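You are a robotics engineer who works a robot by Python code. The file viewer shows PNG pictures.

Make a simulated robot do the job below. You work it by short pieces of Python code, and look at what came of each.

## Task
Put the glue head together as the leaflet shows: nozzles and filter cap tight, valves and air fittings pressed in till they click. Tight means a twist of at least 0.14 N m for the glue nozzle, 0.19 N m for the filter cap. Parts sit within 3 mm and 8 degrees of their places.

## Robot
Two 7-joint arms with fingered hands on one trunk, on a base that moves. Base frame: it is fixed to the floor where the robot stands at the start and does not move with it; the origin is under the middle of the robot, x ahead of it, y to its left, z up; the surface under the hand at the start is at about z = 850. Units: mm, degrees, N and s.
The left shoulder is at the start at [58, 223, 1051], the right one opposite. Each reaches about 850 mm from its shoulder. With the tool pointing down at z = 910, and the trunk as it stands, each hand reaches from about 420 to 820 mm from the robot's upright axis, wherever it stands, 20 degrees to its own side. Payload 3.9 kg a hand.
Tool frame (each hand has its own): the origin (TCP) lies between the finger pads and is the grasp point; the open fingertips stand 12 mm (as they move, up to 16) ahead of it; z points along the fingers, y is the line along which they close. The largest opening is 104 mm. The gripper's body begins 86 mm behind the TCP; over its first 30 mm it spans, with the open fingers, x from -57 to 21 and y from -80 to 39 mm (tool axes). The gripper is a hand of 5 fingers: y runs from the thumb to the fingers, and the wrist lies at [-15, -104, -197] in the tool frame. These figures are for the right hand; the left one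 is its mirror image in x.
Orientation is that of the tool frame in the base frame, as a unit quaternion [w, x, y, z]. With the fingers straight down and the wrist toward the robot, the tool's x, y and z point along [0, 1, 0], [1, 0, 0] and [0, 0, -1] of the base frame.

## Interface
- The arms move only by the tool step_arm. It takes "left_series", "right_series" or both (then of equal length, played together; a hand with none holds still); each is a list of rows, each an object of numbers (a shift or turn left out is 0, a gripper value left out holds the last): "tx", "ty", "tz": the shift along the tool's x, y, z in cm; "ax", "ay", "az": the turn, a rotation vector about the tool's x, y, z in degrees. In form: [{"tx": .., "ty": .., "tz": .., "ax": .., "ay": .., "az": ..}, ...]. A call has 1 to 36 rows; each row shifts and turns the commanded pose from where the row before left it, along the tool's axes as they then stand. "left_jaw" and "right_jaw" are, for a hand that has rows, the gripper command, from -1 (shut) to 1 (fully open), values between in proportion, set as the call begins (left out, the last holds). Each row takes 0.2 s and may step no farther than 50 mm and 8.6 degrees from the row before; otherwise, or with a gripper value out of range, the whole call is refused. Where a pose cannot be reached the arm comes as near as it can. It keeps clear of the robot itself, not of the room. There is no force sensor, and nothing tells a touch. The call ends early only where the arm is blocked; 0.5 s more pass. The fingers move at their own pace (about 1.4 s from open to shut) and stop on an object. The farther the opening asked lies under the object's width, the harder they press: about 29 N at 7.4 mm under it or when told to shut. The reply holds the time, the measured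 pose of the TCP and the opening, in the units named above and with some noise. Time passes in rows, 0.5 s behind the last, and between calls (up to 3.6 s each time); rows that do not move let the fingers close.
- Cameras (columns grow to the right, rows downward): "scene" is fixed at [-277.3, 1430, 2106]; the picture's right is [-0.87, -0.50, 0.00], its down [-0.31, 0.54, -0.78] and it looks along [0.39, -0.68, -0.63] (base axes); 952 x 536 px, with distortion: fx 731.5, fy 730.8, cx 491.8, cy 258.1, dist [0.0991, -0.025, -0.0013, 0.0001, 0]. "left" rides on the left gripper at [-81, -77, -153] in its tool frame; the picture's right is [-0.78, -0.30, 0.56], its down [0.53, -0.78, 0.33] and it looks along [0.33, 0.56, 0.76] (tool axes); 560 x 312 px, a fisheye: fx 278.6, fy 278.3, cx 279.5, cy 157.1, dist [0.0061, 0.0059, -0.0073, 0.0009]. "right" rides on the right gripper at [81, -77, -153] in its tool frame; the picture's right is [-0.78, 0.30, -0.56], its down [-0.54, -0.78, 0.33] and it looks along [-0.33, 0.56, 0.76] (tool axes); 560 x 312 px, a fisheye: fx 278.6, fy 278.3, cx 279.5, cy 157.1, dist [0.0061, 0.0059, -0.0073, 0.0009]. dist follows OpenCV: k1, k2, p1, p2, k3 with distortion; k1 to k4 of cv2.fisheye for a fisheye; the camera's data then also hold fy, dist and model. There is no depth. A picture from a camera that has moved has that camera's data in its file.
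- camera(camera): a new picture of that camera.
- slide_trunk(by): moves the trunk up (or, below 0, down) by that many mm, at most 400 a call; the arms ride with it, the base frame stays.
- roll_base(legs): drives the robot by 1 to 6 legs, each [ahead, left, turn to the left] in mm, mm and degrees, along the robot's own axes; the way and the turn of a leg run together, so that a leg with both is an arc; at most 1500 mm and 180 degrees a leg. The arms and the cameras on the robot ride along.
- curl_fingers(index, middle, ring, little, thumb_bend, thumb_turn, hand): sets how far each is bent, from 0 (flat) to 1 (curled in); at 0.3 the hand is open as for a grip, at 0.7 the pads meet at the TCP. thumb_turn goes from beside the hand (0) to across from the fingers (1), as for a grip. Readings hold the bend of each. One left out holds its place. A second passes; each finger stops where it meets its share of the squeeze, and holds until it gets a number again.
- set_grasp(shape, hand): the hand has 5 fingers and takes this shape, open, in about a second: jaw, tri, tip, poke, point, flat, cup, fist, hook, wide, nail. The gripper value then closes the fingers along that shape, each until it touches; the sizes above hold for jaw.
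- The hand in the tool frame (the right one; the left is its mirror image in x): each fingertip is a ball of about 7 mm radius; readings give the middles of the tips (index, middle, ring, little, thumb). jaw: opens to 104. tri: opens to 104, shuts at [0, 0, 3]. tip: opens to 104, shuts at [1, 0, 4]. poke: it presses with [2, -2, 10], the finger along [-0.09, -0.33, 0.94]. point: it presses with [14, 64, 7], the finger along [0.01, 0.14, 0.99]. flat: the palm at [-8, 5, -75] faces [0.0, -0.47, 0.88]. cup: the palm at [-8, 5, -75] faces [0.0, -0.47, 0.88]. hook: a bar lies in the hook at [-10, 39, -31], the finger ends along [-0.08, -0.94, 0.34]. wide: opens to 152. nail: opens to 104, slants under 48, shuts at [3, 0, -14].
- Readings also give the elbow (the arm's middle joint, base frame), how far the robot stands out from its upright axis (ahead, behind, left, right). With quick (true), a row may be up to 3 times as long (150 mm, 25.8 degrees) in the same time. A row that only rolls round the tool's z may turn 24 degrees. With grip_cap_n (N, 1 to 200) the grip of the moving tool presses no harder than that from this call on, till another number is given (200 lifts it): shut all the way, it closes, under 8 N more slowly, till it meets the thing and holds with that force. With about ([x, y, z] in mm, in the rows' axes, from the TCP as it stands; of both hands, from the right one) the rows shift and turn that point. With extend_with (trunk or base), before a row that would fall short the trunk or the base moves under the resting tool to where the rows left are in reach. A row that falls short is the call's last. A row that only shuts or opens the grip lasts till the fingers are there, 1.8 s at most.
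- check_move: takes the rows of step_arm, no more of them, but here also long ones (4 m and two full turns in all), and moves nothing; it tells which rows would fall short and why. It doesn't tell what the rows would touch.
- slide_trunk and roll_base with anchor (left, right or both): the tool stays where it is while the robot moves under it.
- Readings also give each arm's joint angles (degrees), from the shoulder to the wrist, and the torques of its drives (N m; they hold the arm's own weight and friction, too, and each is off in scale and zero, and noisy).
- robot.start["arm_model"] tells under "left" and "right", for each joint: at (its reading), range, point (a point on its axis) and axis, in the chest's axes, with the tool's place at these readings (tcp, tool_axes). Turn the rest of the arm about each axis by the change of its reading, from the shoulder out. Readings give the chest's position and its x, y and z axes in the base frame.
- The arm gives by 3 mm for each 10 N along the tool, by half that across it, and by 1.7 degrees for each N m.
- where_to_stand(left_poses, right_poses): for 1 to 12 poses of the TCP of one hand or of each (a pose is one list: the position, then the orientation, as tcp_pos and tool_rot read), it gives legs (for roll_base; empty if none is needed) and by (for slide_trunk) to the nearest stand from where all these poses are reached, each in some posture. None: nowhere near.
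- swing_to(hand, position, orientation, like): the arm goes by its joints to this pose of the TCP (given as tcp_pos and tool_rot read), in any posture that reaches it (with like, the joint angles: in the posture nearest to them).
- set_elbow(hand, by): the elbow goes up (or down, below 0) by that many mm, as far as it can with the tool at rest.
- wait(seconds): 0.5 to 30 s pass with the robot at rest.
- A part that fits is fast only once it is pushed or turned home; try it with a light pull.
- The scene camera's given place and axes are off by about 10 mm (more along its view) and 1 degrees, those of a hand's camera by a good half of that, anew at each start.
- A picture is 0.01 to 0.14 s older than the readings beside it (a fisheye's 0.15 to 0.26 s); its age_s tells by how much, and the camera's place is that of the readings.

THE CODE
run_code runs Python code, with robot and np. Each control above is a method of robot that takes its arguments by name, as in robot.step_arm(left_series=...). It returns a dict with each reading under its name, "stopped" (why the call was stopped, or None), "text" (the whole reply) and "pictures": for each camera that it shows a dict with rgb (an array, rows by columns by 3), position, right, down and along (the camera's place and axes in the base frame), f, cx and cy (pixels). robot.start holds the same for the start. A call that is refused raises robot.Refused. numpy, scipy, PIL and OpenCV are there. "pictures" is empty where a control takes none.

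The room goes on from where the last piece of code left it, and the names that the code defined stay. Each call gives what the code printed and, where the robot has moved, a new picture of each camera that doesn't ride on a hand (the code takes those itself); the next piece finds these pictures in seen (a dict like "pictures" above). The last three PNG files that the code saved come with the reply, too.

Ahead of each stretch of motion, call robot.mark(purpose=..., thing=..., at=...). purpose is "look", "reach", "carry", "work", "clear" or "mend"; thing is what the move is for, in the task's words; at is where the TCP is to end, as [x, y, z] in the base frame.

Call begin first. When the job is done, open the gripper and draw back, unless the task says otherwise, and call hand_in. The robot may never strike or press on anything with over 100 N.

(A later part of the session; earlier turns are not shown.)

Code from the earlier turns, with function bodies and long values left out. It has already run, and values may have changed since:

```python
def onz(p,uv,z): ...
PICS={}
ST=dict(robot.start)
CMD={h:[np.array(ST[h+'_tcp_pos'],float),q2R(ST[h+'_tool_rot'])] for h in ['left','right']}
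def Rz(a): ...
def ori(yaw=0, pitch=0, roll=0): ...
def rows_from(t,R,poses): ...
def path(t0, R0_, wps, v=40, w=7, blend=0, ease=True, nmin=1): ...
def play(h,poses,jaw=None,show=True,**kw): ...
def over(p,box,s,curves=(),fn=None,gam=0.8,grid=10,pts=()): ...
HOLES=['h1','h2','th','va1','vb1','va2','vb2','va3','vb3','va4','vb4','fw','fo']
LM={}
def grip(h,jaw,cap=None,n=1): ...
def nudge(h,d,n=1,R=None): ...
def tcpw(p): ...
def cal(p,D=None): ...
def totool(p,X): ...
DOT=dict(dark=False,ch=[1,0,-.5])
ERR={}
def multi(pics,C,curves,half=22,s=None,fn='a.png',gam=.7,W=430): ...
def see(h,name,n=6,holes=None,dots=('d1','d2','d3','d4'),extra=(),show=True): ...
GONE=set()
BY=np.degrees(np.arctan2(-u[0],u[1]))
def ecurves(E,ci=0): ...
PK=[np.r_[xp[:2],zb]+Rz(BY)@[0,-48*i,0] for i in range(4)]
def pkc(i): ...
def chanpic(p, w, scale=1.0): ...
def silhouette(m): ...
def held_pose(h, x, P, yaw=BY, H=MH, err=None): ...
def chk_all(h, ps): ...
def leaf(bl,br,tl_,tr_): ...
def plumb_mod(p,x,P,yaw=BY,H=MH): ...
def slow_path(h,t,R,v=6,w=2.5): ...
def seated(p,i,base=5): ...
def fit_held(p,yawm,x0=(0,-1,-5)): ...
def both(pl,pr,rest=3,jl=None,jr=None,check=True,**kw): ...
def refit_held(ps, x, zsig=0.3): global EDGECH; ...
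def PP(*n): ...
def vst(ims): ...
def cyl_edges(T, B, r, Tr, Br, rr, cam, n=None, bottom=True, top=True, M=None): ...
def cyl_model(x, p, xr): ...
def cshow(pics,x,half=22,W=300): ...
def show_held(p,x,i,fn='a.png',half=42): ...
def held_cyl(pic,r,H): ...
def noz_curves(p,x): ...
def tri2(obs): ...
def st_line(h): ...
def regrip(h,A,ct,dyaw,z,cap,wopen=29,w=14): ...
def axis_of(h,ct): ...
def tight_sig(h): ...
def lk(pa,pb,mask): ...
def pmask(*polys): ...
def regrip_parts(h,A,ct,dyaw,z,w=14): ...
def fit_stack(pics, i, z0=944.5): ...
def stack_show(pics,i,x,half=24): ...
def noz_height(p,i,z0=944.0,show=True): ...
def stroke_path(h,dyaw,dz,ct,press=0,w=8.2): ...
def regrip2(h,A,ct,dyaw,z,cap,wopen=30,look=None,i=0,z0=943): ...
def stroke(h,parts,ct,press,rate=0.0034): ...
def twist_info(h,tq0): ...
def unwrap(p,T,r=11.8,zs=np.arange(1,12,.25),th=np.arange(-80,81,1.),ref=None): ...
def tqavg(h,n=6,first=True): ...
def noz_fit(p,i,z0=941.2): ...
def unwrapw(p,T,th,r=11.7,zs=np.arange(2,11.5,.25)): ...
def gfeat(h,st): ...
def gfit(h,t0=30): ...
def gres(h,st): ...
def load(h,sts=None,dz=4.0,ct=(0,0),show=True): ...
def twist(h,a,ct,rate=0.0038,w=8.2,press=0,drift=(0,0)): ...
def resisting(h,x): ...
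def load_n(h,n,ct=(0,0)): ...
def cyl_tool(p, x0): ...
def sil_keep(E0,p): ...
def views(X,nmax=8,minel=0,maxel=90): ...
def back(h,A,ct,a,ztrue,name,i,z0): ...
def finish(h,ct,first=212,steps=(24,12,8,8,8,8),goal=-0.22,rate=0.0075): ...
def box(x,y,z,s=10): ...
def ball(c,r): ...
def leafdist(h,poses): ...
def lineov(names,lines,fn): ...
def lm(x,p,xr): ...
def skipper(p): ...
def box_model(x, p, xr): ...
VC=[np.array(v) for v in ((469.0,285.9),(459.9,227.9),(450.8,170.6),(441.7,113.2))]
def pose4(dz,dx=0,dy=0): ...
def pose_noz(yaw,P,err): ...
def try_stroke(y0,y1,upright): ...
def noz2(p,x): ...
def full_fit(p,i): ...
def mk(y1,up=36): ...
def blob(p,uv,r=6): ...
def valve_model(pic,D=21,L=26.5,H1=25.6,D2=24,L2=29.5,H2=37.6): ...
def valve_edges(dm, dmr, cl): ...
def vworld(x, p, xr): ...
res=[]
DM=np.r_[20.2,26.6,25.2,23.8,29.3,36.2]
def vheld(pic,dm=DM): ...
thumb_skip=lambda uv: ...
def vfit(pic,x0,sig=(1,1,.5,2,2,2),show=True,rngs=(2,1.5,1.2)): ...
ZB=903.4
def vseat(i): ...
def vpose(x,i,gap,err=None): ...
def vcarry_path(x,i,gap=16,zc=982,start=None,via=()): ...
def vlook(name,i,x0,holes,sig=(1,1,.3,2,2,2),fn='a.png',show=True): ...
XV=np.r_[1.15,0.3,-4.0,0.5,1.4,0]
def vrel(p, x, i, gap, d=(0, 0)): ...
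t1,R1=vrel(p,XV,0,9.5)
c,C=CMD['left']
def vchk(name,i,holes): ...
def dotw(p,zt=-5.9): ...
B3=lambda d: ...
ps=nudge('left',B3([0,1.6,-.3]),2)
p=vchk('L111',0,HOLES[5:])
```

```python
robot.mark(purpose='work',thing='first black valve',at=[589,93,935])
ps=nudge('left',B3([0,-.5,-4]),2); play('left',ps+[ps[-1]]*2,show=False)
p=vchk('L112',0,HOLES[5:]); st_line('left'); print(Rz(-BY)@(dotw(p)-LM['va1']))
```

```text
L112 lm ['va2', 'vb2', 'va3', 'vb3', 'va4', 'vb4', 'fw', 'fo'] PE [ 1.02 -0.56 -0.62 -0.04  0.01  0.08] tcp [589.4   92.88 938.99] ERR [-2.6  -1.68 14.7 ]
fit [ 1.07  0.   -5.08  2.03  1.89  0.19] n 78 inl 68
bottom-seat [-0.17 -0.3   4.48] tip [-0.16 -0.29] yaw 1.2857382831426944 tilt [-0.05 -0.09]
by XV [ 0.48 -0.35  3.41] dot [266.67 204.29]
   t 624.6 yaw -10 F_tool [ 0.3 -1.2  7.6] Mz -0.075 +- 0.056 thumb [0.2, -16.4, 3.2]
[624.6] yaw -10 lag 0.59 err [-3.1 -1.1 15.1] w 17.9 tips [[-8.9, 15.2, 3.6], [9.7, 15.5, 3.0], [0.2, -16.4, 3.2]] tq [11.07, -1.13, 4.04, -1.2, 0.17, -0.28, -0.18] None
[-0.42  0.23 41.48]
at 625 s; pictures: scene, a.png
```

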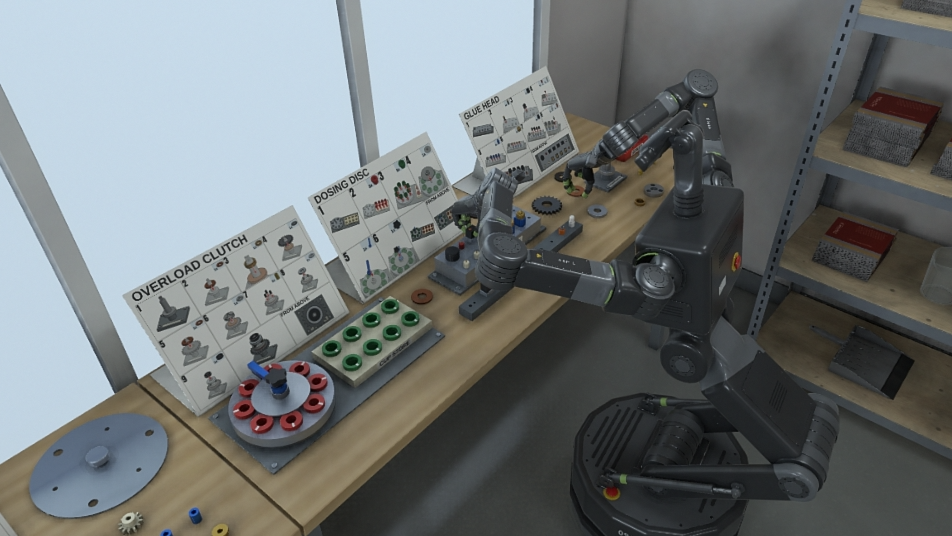

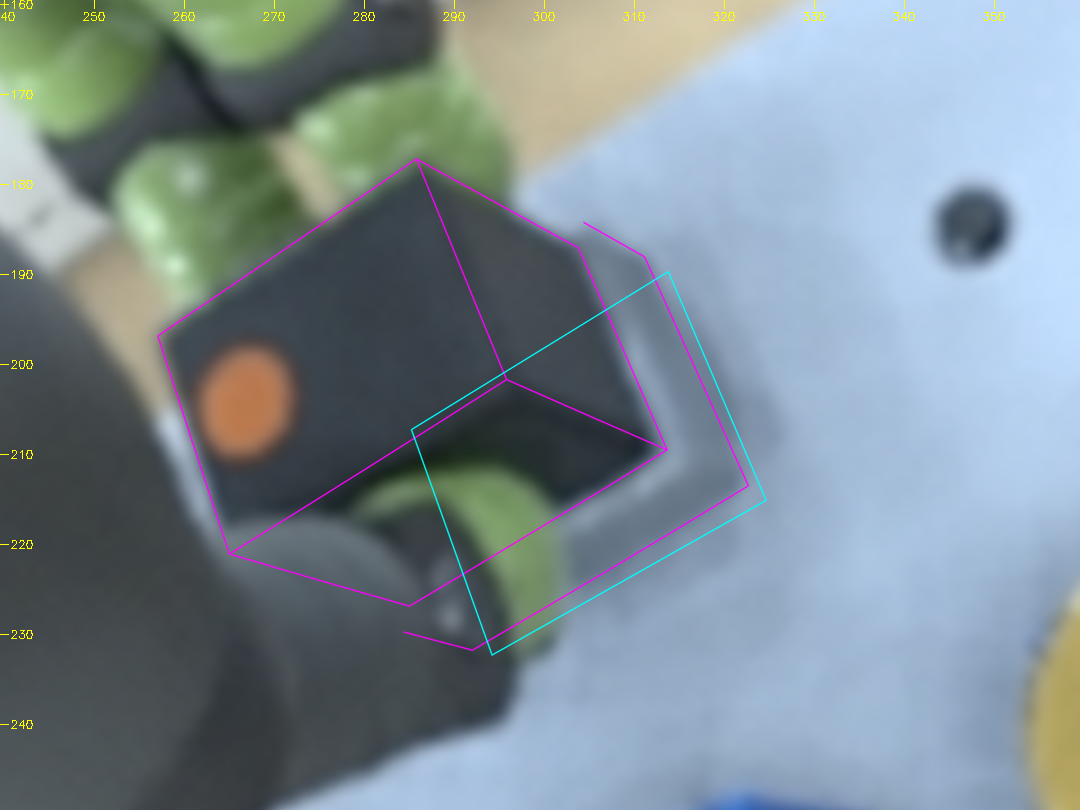

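```python
ps=nudge('left',B3([0,0,-5]),2); play('left',ps+[ps[-1]]*2,show=False)
p=vchk('L113',0,HOLES[5:]); st_line('left'); print(Rz(-BY)@(dotw(p)-LM['va1']))
```

```text
L113 lm ['va2', 'vb2', 'va3', 'vb3', 'va4', 'vb4', 'fw', 'fo'] PE [ 0.25 -1.97  0.09 -0.05  0.01  0.06] tcp [589.98  92.9  937.17] ERR [-2.02 -1.67 17.88]
fit [ 0.95 -0.38 -5.69  1.81  1.68  0.31] n 83 inl 68
bottom-seat [ 0.19 -0.22  3.25] tip [ 0.24 -0.19] yaw 1.0348731987707955 tilt [-0.35 -0.24]
by XV [ 1.11 -0.23  1.59] dot [266.34 204.27]
   t 625.5 yaw -10 F_tool [ 0.8 -0.4 12. ] Mz -0.038 +- 0.056 thumb [-0.4, -16.9, 2.5]
[625.5] yaw -10 lag 0.43 err [-2.6 -0.4 18.3] w 18.5 tips [[-9.0, 13.8, 4.1], [9.0, 14.1, 3.8], [-0.4, -16.9, 2.5]] tq [9.47, -0.36, 1.91, -1.07, 0.34, -0.51, -0.19] None
[ 0.3   0.58 39.66]
at 626 s; pictures: scene, a.png
```

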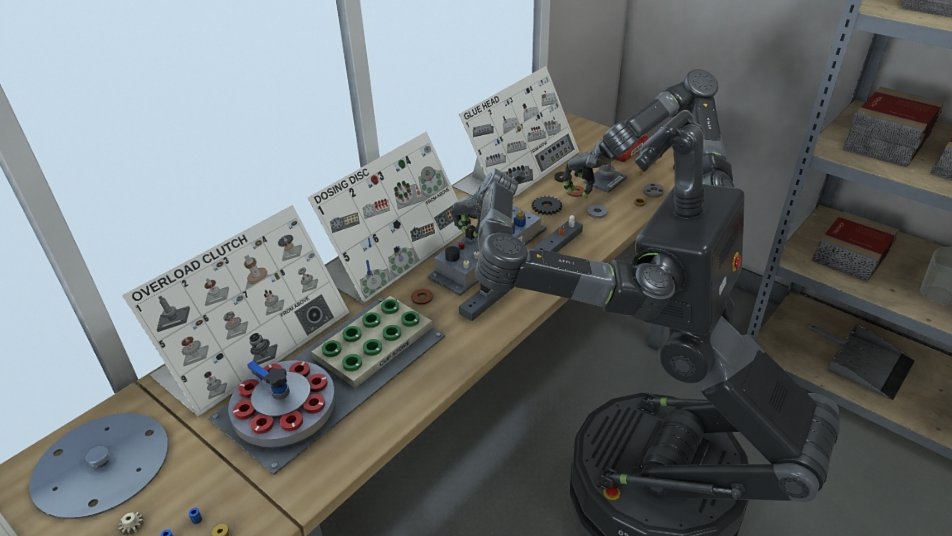

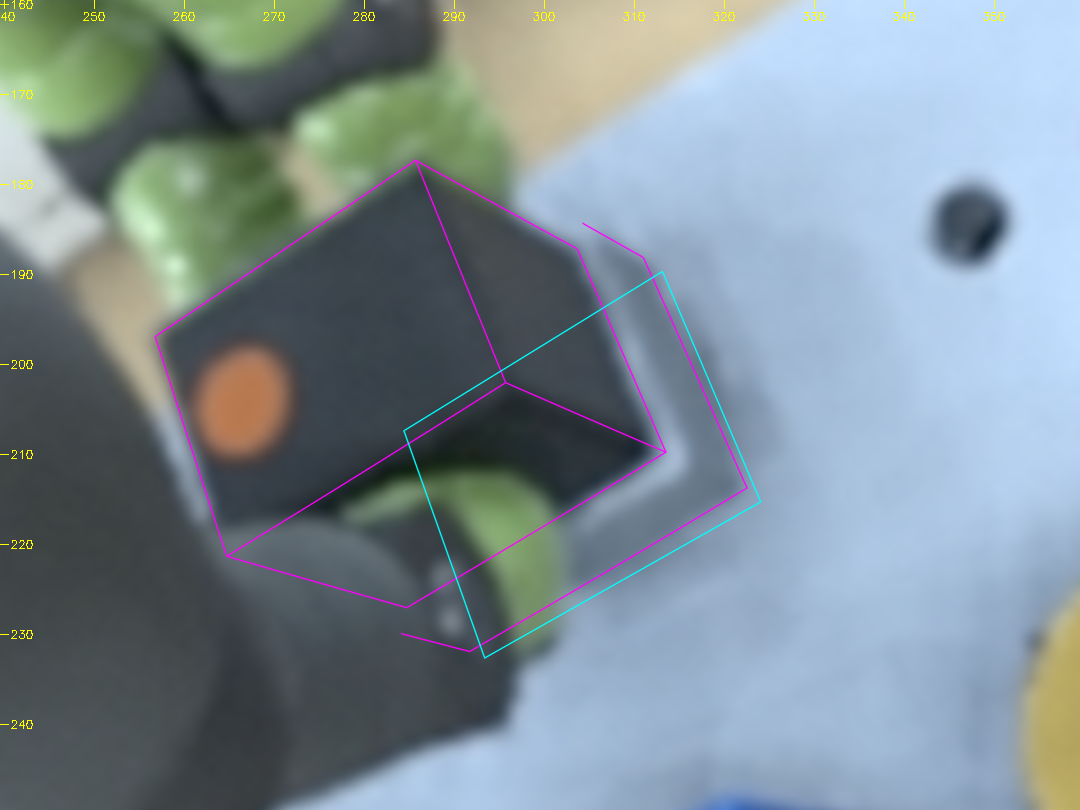

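```python
ps=nudge('left',B3([0,0,-6]),2); play('left',ps+[ps[-1]]*2,show=False)
p=vchk('L114',0,HOLES[5:]); st_line('left'); print(Rz(-BY)@(dotw(p)-LM['va1']))
```

```text
L114 lm ['va2', 'vb2', 'va3', 'vb3', 'va4', 'vb4', 'fw'] PE [ 0.44 -0.43 -0.62 -0.02  0.    0.  ] tcp [590.31  93.3  933.29] ERR [-1.7  -1.27 20.01]
fit [ 0.95 -0.06 -6.35  2.07  3.14 -0.68] n 82 inl 61
bottom-seat [-0.21 -0.45  0.06] tip [-0.36 -0.55] yaw 1.4383432764609214 tilt [1.17 0.84]
by XV [ 1.33  0.16 -2.29] dot [265.72 203.83]
   t 626.4 yaw -10 F_tool [-0.4 -1.4 14.9] Mz -0.079 +- 0.056 thumb [-0.4, -16.9, 2.5]
[626.4] yaw -10 lag 0.76 err [-1.3 -0.9 20.4] w 18.6 tips [[-9.0, 13.8, 4.1], [9.0, 15.2, 3.0], [-0.4, -16.9, 2.5]] tq [7.11, -1.52, 1.37, 0.09, 0.77, -0.59, -0.22] None
[ 1.1   1.4  35.78]
at 626 s; pictures: scene, a.png
```

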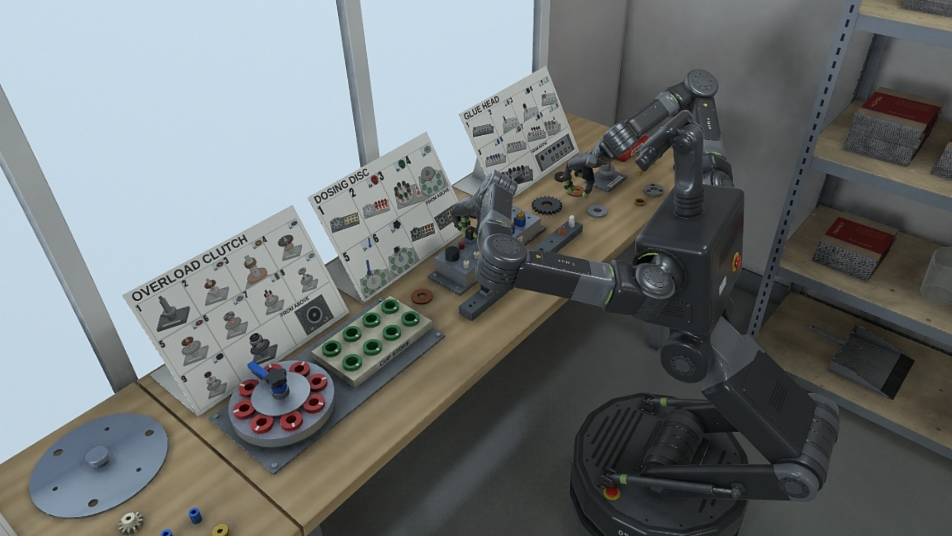

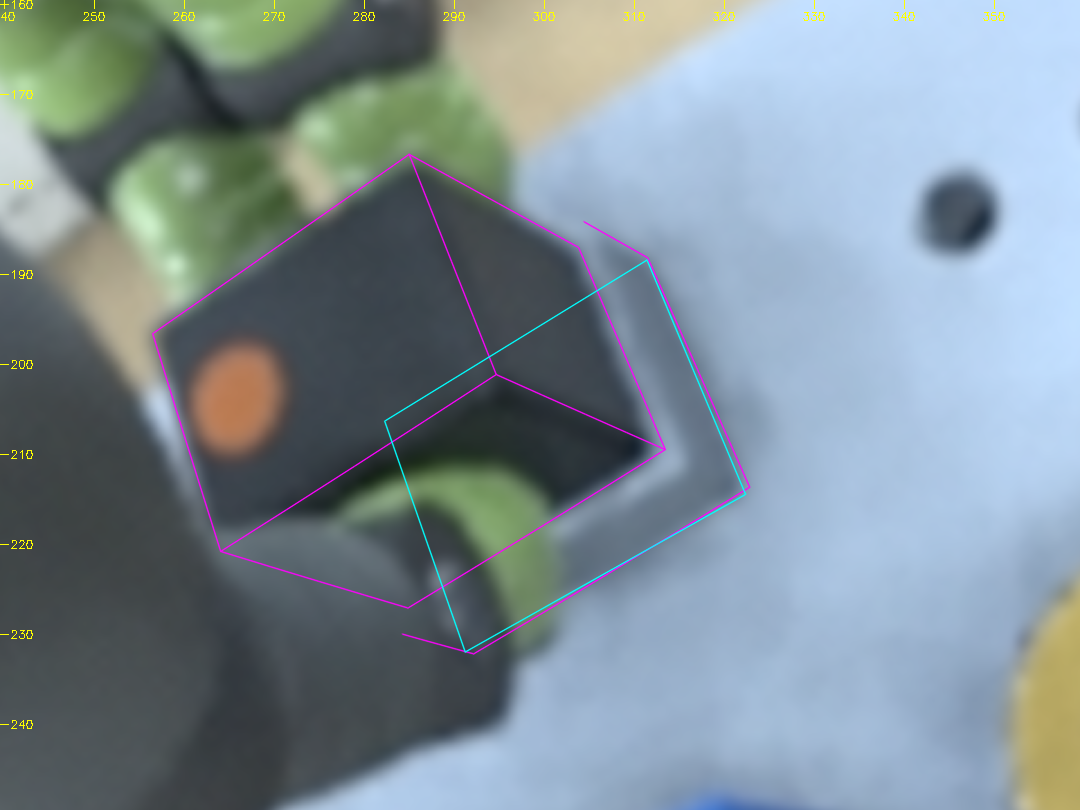

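```python
def dotz(p,i,xy=(-.4,.1),uv0=(266,204)):
    q=cal(p); uv=blob(p,uv0,8,False,DOT['ch']); P0=LM[f'va{i+1}']+B3([xy[0],xy[1],0]); a=onz(q,uv,930)[0]; b=onz(q,uv,950)[0]; d=(b-a)[:2]; s=(P0[:2]-a[:2])@d/(d@d); 
    return round(930+20*s-ZB,2), round(float(np.cross(d/np.linalg.norm(d),P0[:2]-a[:2])),2)
for n in ('L110','L111','L112','L113','L114'): print(n,dotz(PICS[n],0))
ps=nudge('left',B3([0,0,-4]),2); play('left',ps+[ps[-1]]*2,show=False)
p=vchk('L115',0,HOLES[5:]); st_line('left'); print(dotz(p,0))
```

```text
L110 (np.float64(42.8), 0.1)
L111 (np.float64(43.7), 0.1)
L112 (np.float64(41.56), 0.11)
L113 (np.float64(40.67), -0.15)
L114 (np.float64(38.16), -0.12)
L115 lm ['va2', 'vb2', 'va3', 'vb3', 'va4', 'vb4', 'fw'] PE [-0.01  0.66 -1.   -0.03  0.01  0.05] tcp [590.42  93.1  932.71] ERR [-1.58 -1.47 23.43]
fit [ 0.89 -0.2  -7.11  2.11  3.31 -0.42] n 85 inl 62
bottom-seat [-0.29 -0.55  0.23] tip [-0.44 -0.63] yaw 1.4467952972903673 tilt [1.23 0.64]
by XV [ 1.53 -0.05 -2.87] dot [265.09 203.45]
   t 627.3 yaw -10 F_tool [-0.7 -2.  18.9] Mz -0.1 +- 0.056 thumb [-0.4, -16.9, 2.5]
[627.3] yaw -10 lag 0.59 err [-1.1 -1.6 24.1] w 18.6 tips [[-7.6, 15.4, 4.3], [9.0, 15.2, 3.0], [-0.4, -16.9, 2.5]] tq [4.97, -1.17, -0.23, 0.83, 1.24, -0.75, -0.26] None
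(np.float64(38.31), -0.42)
at 627 s; pictures: scene, a.png
```

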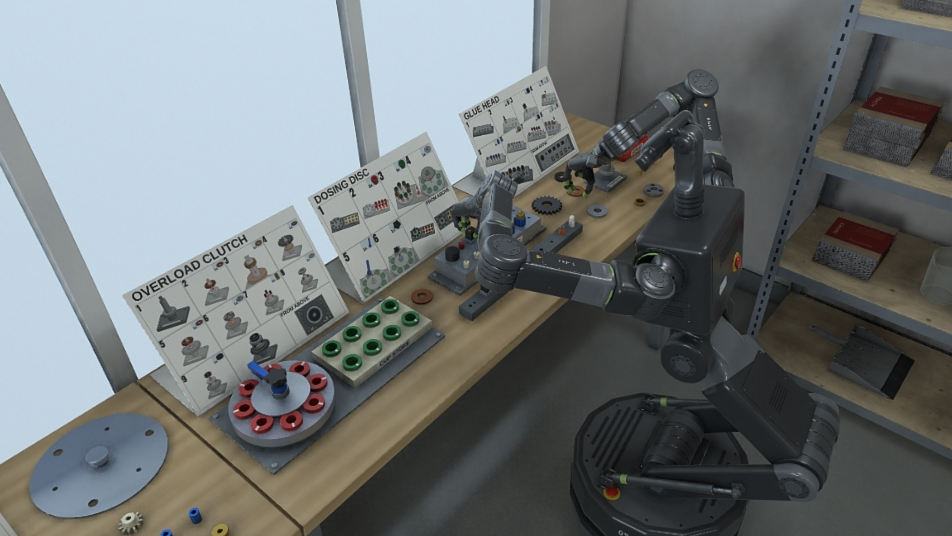

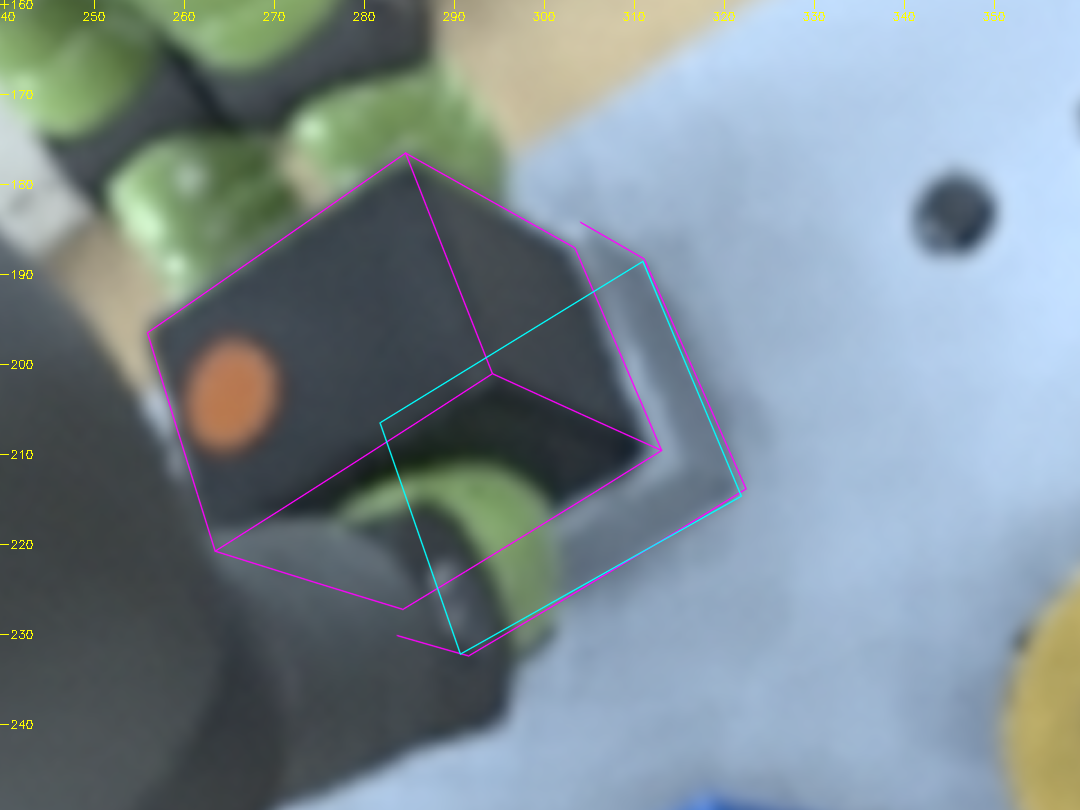

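```python
ps=nudge('left',[0,0,19],3); play('left',ps+[ps[-1]]*2,show=False)
p=vchk('L116',0,HOLES[5:]); st_line('left'); print(dotz(p,0))
```

```text
L116 lm ['va2', 'vb2', 'va3', 'vb3', 'va4', 'vb4', 'fw', 'fo'] PE [-0.77  0.82 -0.72 -0.    0.    0.02] tcp [590.04  93.77 934.74] ERR [-1.97 -0.79  6.45]
fit [ 0.61  0.19 -4.73  2.3   2.06 -0.64] n 86 inl 72
bottom-seat [-0.06 -0.3  -0.11] tip [-0.18 -0.39] yaw 1.4624857282980646 tilt [0.97 0.73]
by XV [ 0.5   0.63 -0.85] dot [267.56 203.53]
   t 628.4 yaw -10 F_tool [ 2.  -3.7 -6.3] Mz -0.014 +- 0.056 thumb [0.6, -15.5, 3.4]
[628.4] yaw -10 lag 0.43 err [-1.8 -1.3  7.3] w 16.8 tips [[-8.1, 16.3, 3.6], [9.1, 15.5, 4.1], [0.6, -15.5, 3.4]] tq [18.27, 0.97, 8.78, -2.04, -0.69, 0.04, -0.09] None
(np.float64(38.06), -0.31)
at 628 s; pictures: scene, a.png
```

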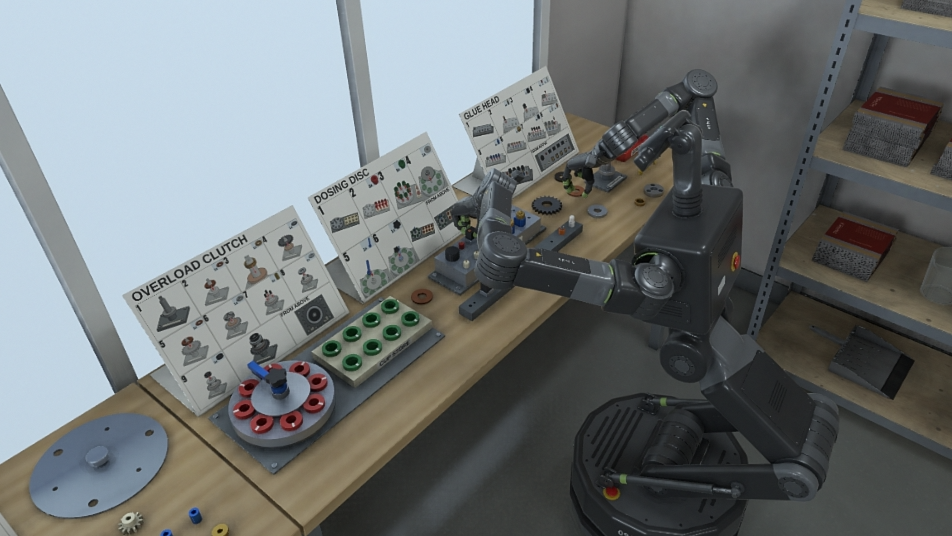

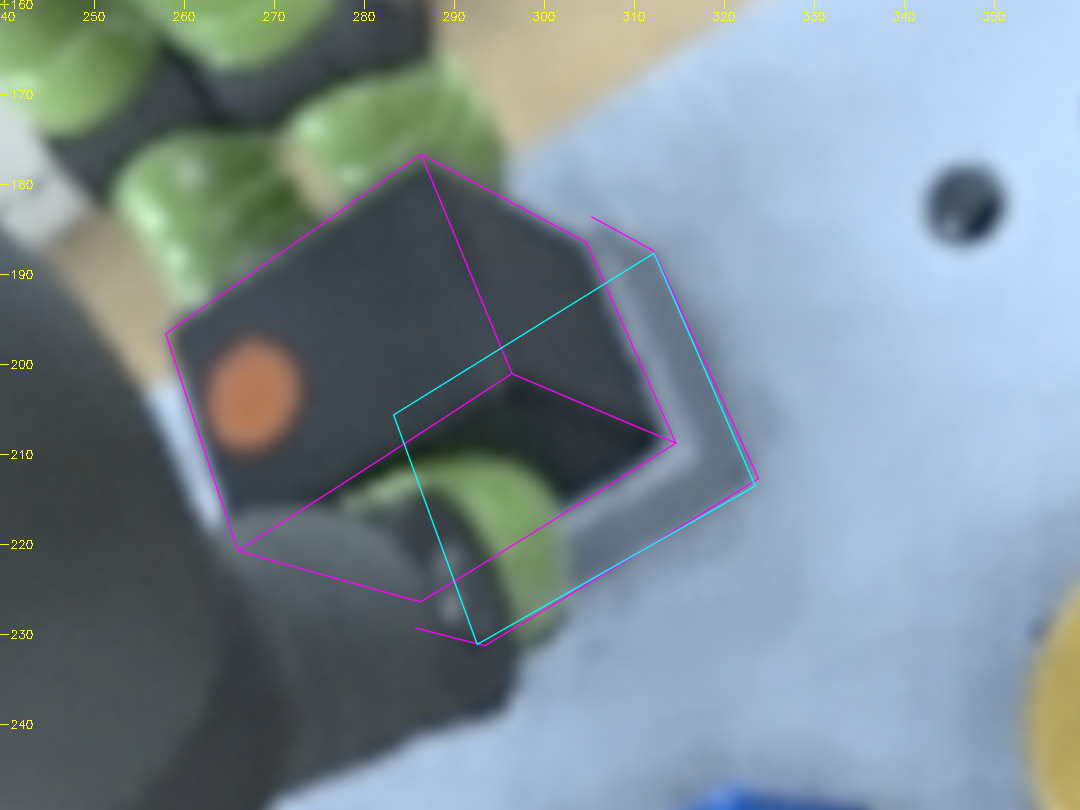

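```python
VC=[res[0][:2],res[1][:2],res[2][:2],VC[3]+[.3,-.1]]; ZV=911.0
JO=35/52-1
def vnext(i,err=(-5.8,-2.6,10.3),stop=14,drop=3):
    h='left'; c,C=CMD[h]
    robot.mark(purpose='clear',thing='black valve',at=(c+ERR[h]+[0,0,42]).round().tolist())
    play(h,[(c-[0,0,drop],C)]*2,jaw=JO,show=False,grip_cap_n=16); print('w',ST['left_width'])
    c,C=CMD[h]; R=ori(-9.7); t=np.r_[VC[i],ZV]-R@np.array([.3,-.6,-5.5])-np.array(err)
    robot.mark(purpose='reach',thing='next black valve',at=(t+err).round().tolist())
    ps=[(c+[0,0,z],C) for z in (3,11,24)]
    z=977-10
    ps+=path(*ps[-1],[(np.r_[c[:2],z],C),(np.r_[t[:2]+(c-t)[:2]*.2,z],R),(np.r_[t[:2],t[2]+38],R),(t+[0,0,stop],R)],v=32,w=7,blend=.6)
    r=robot.check_move(left_series=rows_from(*CMD[h],ps))['text']
    if not r.startswith('every'): print(r); return
    play(h,ps+[ps[-1]]*2)
def vpre(name,i,holes):
    p=see('left',name,holes=holes); print('valve top in tool',totool(p,np.r_[VC[i],ZV]))
    x0=np.r_[VC[i],ZV,-8.8,DM]; a=multi([p],np.r_[VC[i],900],lambda q:ecurves(vworld(x0,q,x0)),half=35,fn='a.png',W=600)
    over(cal(p),(0,0,560,312),2,fn='b.png',grid=40); return p
vnext(1)
p=vpre('L117',1,HOLES[5:])
```

```text
w 26.3
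[632.4] left tcp [461.6 228.8 919.9] ypr [-9.01  0.15  0.17] err [-5.08 -1.09 10.7 ] rerr [ 0.15 -0.18  0.69] w 34.7 stopped None
    q [124.8, 66.3, -103.4, 128.5, 72.9, -69.5, 57.4] tq [9.45, -2.89, 6.53, -2.04, -0.46, 0.26, -0.01]
L117 lm ['d2', 'd3', 'd4'] PE [-0.93 -1.04  0.28  0.    0.   -0.  ] tcp [460.89 227.62 920.31] ERR [-5.79 -2.26 11.11]
valve top in tool [-0.04 -0.57  9.31]
at 632 s; pictures: scene, a.png, b.png
```

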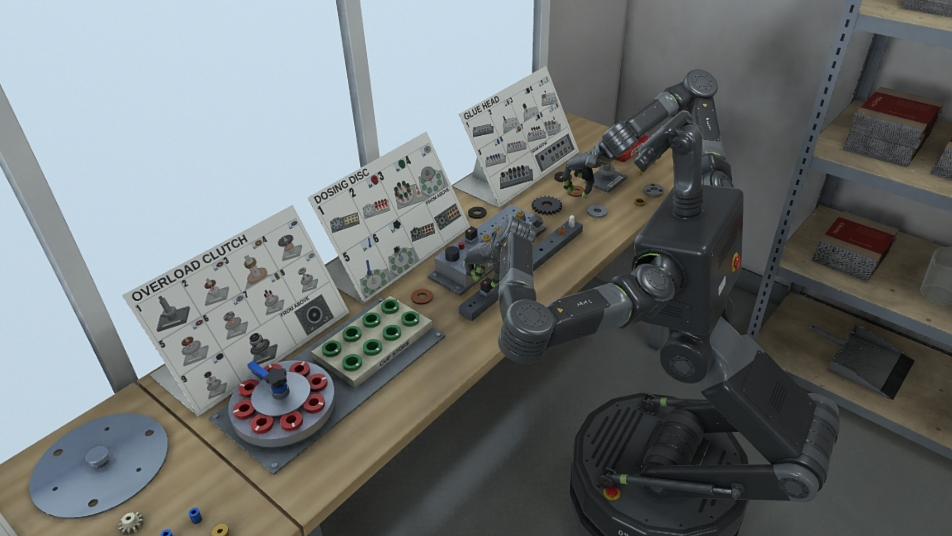

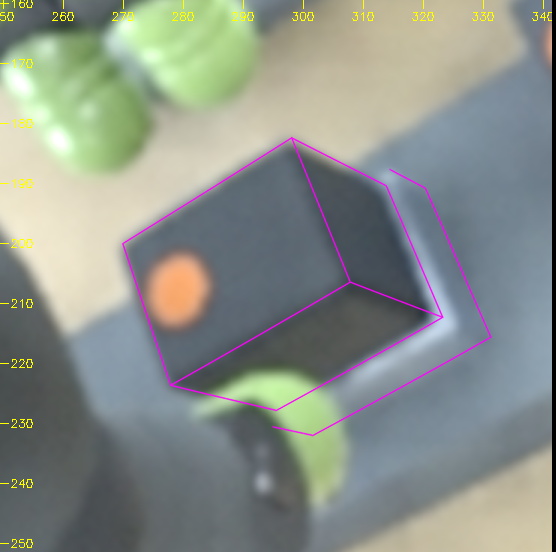

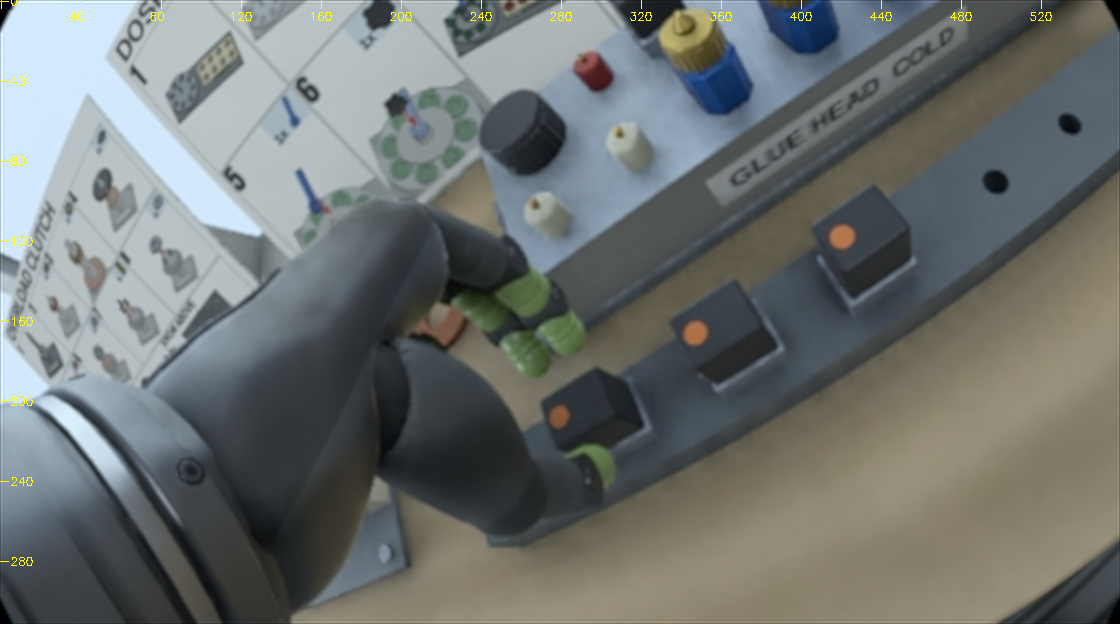

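```python
q=cal(p)
for n,uv in (('hA',(497.5,91)),('hB',(534.5,62))): LM[n]=onz(q,blob(p,uv,8),874.5)[0]; print(n,LM[n])
def vpick(p,i,gap=12,err_b=(-2.5,-1,10),x=np.r_[.6,.2,-5.0,.5,1.2,0],via=()):
    h='left'; t,R=tcpw(p); c,C=CMD[h]; tg=np.r_[VC[i],ZV]-R@np.array([.4,-.5,-4.8]); cn=c+(tg-t)
    ps=path(c,C,[(cn,C)],v=8); play(h,ps,show=False)
    grip(h,12/52-1,cap=16,n=1)
    if not 15<ST['left_width']<21: print('odd width'); return
    robot.mark(purpose='carry',thing='black valve',at=(vseat(i)+[0,0,31.5]).round().tolist())
    c,C=CMD[h]; ps=[(c+[0,0,z],C) for z in (3,9,19,34)]
    t,R=vpose(x,i,gap,err=err_b); R=Rz(-.7)@R
    z=990-10; d=(t-c)*[1,1,0]; u=d/np.linalg.norm(d)
    ps+=path(*ps[-1],[(np.r_[c[:2],z]+u*14,C)]+list(via)+[(np.r_[t[:2],z],R),(t+[0,0,10],R)],v=32,w=7,blend=.8)
    ps+=[(t+[0,0,4],R),(t,R)]
    r=robot.check_move(left_series=rows_from(*CMD[h],ps))['text']
    if not r.startswith('every'): print(r); return
    GONE.add(f'd{i+1}'); play(h,ps+[ps[-1]]*3); return ps
# dry check of the clearances of the held valve on the way
def vclear(ps,e=(-4,-2,10)):
    obs=[(np.array(PK[k])[:2],951,9) for k in range(4)]+[(LM['h1'][:2],930,8),(LM['h2'][:2],930,8),(vseat(0)[:2],942,18)]
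    out=[]
    for P,zt,r in obs:
        best=1e9
        for (a,_),(b,_) in zip(ps[:-1],ps[1:]):
            for s in np.linspace(0,1,5):
                t=a*(1-s)+b*s+e; dh=np.linalg.norm(t[:2]-P)-r-19; dv=t[2]-31-10-zt; best=min(best,max(dh,dv))
        out.append(round(best,1))
    return out
ps=vpick(p,1)
print(vclear(ps))
p,x=vlook('L118',1,np.r_[.6,.2,-5.0,.5,1.2,0],HOLES[7:],sig=(1,1,.2,1,1,1)); print('dot',blob(p,(267,203.7),8,False,DOT['ch']),Rz(-BY)@(dotw(p,-6.7)-LM['va2'])); load('left')
over(cal(p),(0,0,560,312),2,fn='b.png',grid=40)
```

```text
hA [431.37  47.76 874.5 ]
hB [423.82   0.18 874.5 ]
[635.8] grip left 17.7 [[-7.5, 15.2, 4.1], [9.0, 15.1, 4.2], [-0.6, -16.4, 2.3]] None
[640.7] left tcp [582.8  47.  947. ] ypr [-9.66  1.45  0.12] err [-1.63 -0.37 10.41] rerr [ 0.08 -0.27  0.58] w 17.5 stopped None
    q [121.1, 26.6, -101.2, 96.4, 74.0, -68.1, 65.8] tq [16.39, 0.57, 7.24, -1.94, -0.51, 0.3, -0.07]
[np.float64(-2.0), np.float64(10.8), np.float64(42.9), np.float64(80.6), np.float64(22.5), np.float64(19.0), np.float64(5.1)]
L118 lm ['va3', 'vb3', 'va4', 'vb4', 'fw', 'fo'] PE [ 0.75 -1.23 -0.89 -0.04  0.01  0.11] tcp [582.44  45.2  946.15] ERR [-1.99 -2.16  9.57]
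fit [ 1.53 -0.33 -7.08  0.77  1.44 -0.13] n 82 inl 62
bottom-seat [ 0.06 -0.08 13.64] tip [ 0.05 -0.07] yaw 0.41765674305870704 tilt [ 0.05 -0.14]
dot [264.22 204.12] [ 0.88  1.32 49.5 ]
   t 640.7 yaw -10 F_tool [ 0.1 -1.2 -1.3] Mz -0.057 +- 0.056 thumb [0.4, -17.0, 2.0]
at 641 s; pictures: scene, a.png, b.png
```

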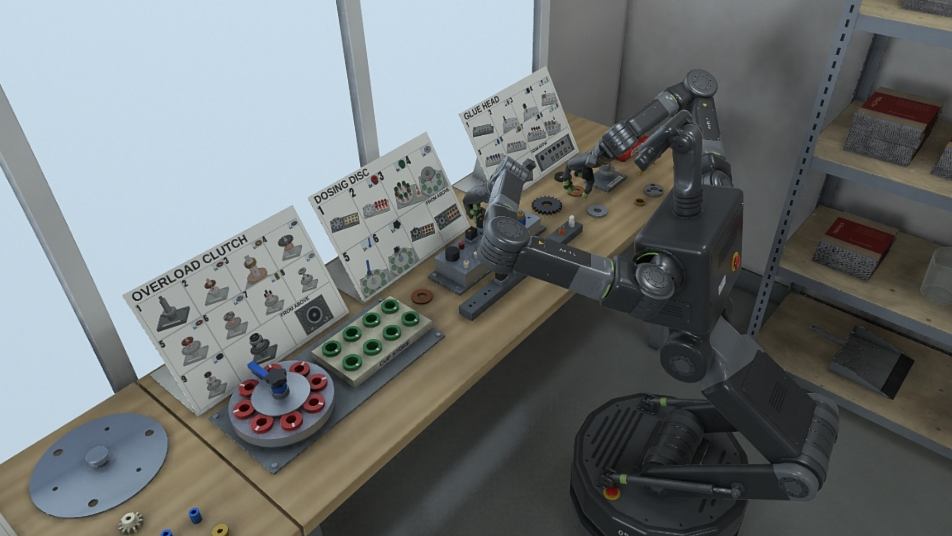

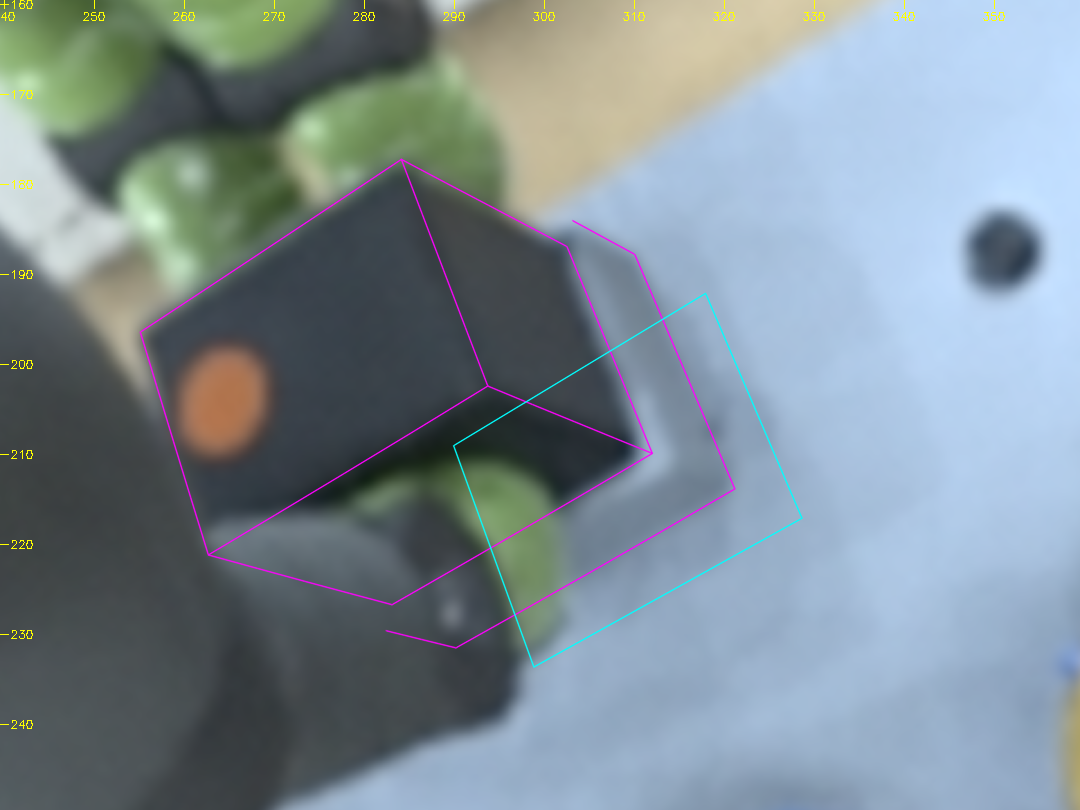

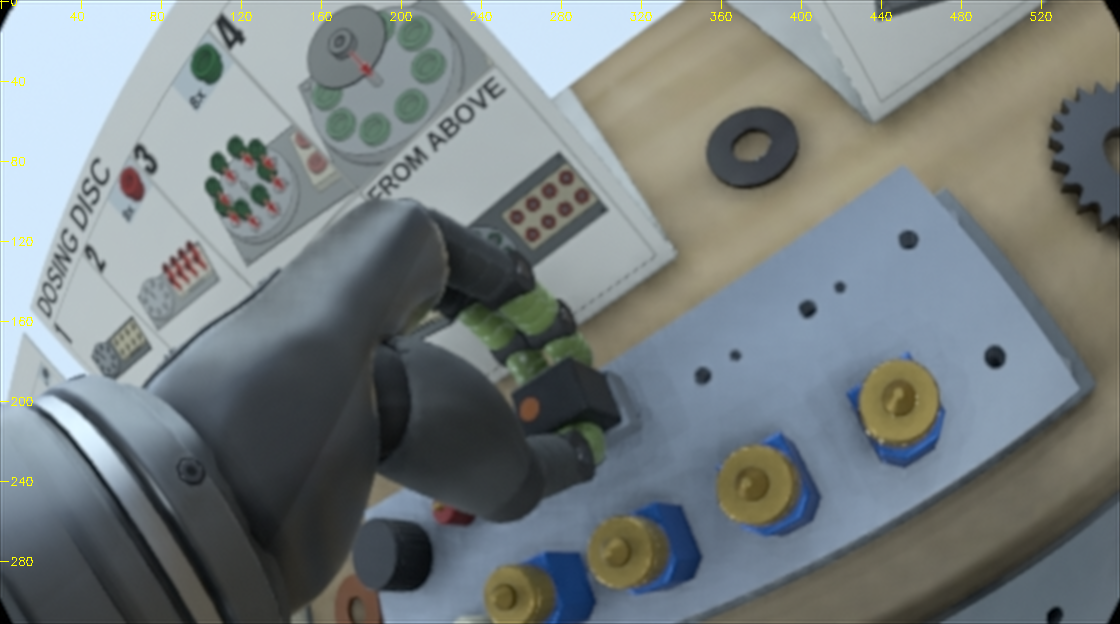

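```python
XV=x.copy()
def vchk(name,i,holes,fn='a.png'):
    p,x=vlook(name,i,XV,holes,sig=(1,1,1,1,1,1),fn=fn); print('dot z',dotz(p,i,uv0=(265,204)),'w',ST['left_width']); load('left'); return p
ps=nudge('left',B3([-.4,-.7,-3]),1)+[(CMD['left'][0]+B3([-.4,-.7,-z]),CMD['left'][1]) for z in (6,8.5,10.5)]
play('left',ps+[ps[-1]]*2,show=False)
p=vchk('L119',1,HOLES[7:]); st_line('left')
```

```text
L119 lm ['va3', 'vb3', 'va4', 'vb4', 'fw', 'fo'] PE [ 0.5  -0.15 -0.08 -0.01  0.    0.04] tcp [582.13  45.78 938.45] ERR [-1.8  -0.96 12.36]
fit [ 1.72 -0.06 -7.34  1.34  1.6  -0.4 ] n 77 inl 62
bottom-seat [-0.09  0.31  6.19] tip [-0.1   0.25] yaw 0.9803360984797518 tilt [0.04 0.43]
dot z (np.float64(44.29), 0.63) w 17.5
   t 641.9 yaw -9 F_tool [ 0.2 -0.6  5. ] Mz -0.01 +- 0.056 thumb [0.0, -16.2, 2.5]
[641.9] yaw -10 lag 0.74 err [-1.7 -0.4 12.3] w 17.5 tips [[-7.5, 15.2, 4.1], [9.0, 15.1, 4.2], [0.0, -16.2, 2.5]] tq [13.2, -0.47, 4.93, -1.69, -0.11, -0.07, -0.09] None
at 642 s; pictures: scene, a.png
```

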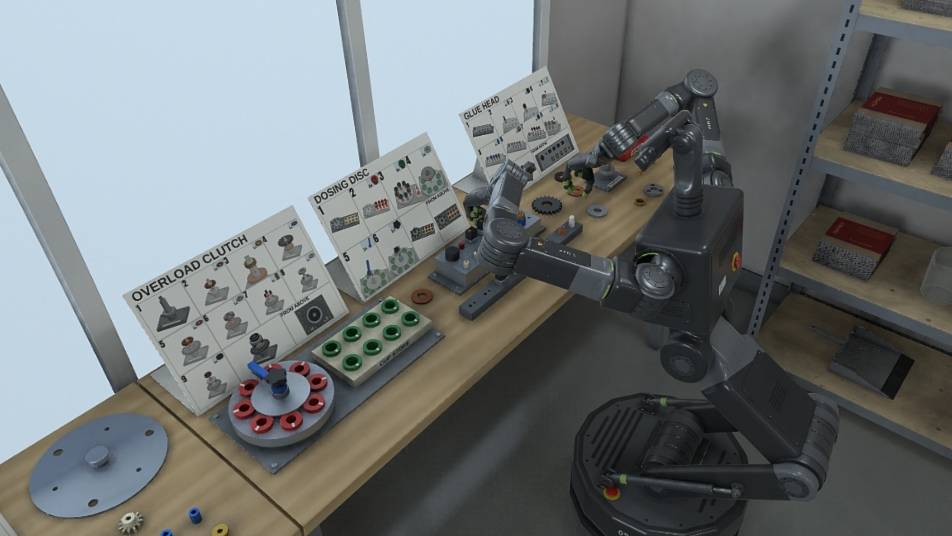

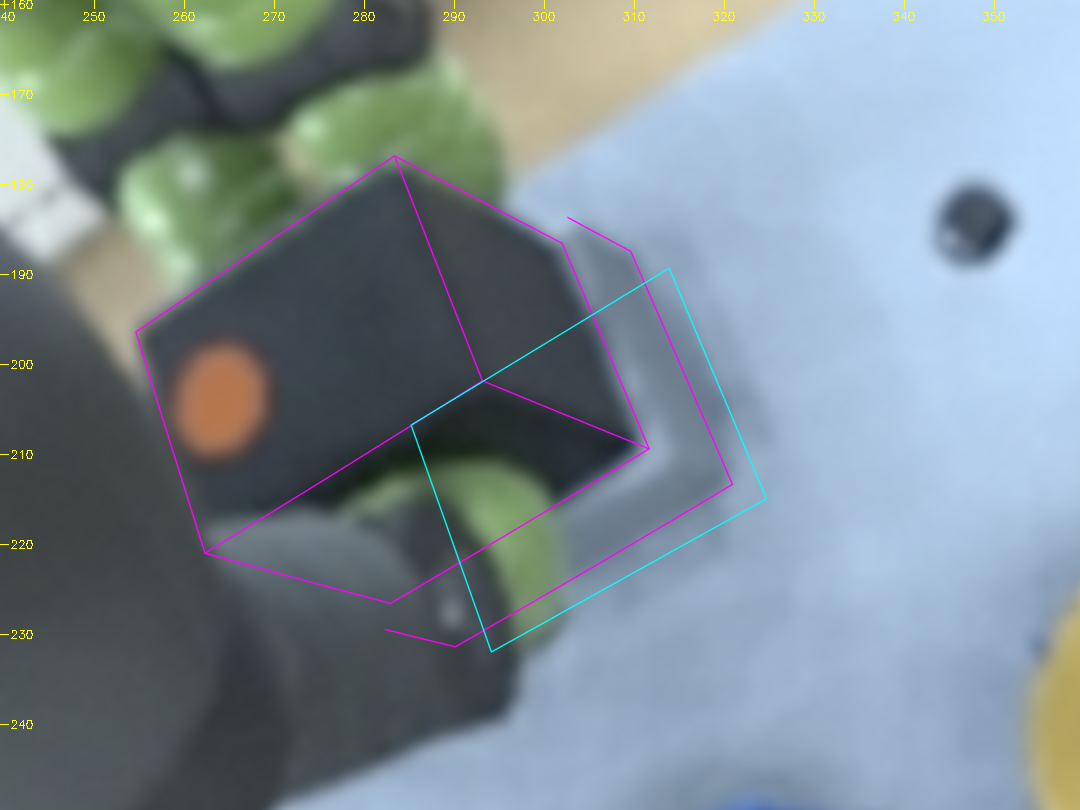

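```python
robot.mark(purpose='work',thing='second black valve',at=[582,46,933])
c,C=CMD['left']; ps=[(c+B3([0,-1.0,-1.5]),C),(c+B3([0,-1.0,-4]),C),(c+B3([0,-.8,-6.5]),C)]
play('left',ps+[ps[-1]]*2,show=False)
p=vchk('L120',1,HOLES[7:]); st_line('left')
```

```text
L120 lm ['va3', 'vb3', 'va4', 'vb4', 'fw', 'fo'] PE [ 0.64 -1.8  -0.45 -0.02  0.01  0.07] tcp [582.04  44.29 935.59] ERR [-1.76 -1.66 16.  ]
fit [ 1.03 -0.08 -7.87  1.16  1.56  2.84] n 78 inl 69
bottom-seat [0.18 0.19 3.91] tip [0.21 0.53] yaw 0.8733607811862125 tilt [-0.27 -2.83]
dot z (np.float64(40.83), -0.89) w 17.9
   t 643.0 yaw -9 F_tool [ 0.2  0.  11. ] Mz -0.086 +- 0.056 thumb [0.0, -16.2, 2.5]
[643.0] yaw -10 lag 0.74 err [-2.5 -0.6 16.3] w 17.9 tips [[-7.5, 15.2, 4.1], [9.0, 15.1, 4.2], [0.0, -16.2, 2.5]] tq [10.14, -0.02, 2.68, -1.03, 0.29, -0.24, -0.19] None
at 643 s; pictures: scene, a.png
```

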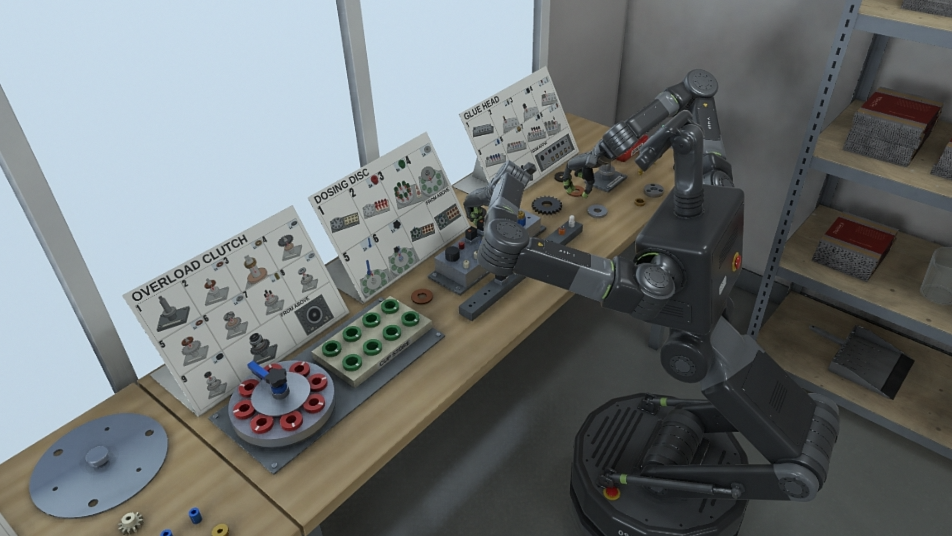

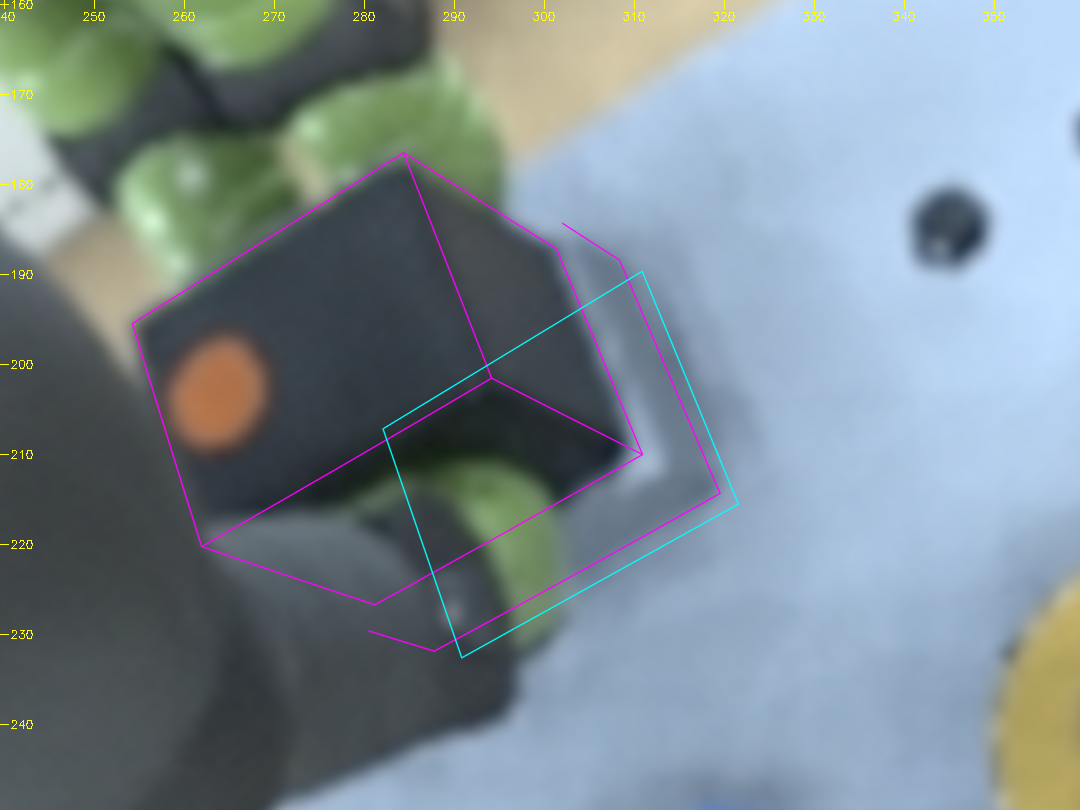

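```python
c,C=CMD['left']; ps=[(c+B3([0,1.0,-2]),C),(c+B3([0,1.2,-5.5]),C),(c+B3([0,1.2,-9]),C)]
play('left',ps+[ps[-1]]*2,show=False)
p=vchk('L121',1,HOLES[7:]); st_line('left')
```

```text
L121 lm ['va3', 'vb3', 'va4', 'vb4', 'fw', 'fo'] PE [ 0.56 -1.08 -1.48 -0.01  0.    0.03] tcp [582.46  45.46 931.01] ERR [-1.53 -1.67 20.42]
fit [ 1.73  0.3  -8.65  1.49  3.22 -0.43] n 80 inl 59
bottom-seat [-0.19 -0.04  0.08] tip [-0.34 -0.11] yaw 1.1768308938377547 tilt [1.19 0.6 ]
dot z (np.float64(38.45), 0.0) w 18.6
   t 644.1 yaw -9 F_tool [ 0.3 -2.1 16.2] Mz -0.05 +- 0.056 thumb [0.0, -16.2, 2.5]
[644.1] yaw -10 lag 0.90 err [-2.2 -0.6 22.1] w 18.6 tips [[-7.5, 15.2, 4.1], [9.0, 15.1, 4.2], [0.0, -16.2, 2.5]] tq [7.28, -1.19, 0.53, 0.1, 1.04, -0.72, -0.24] None
at 644 s; pictures: scene, a.png
```

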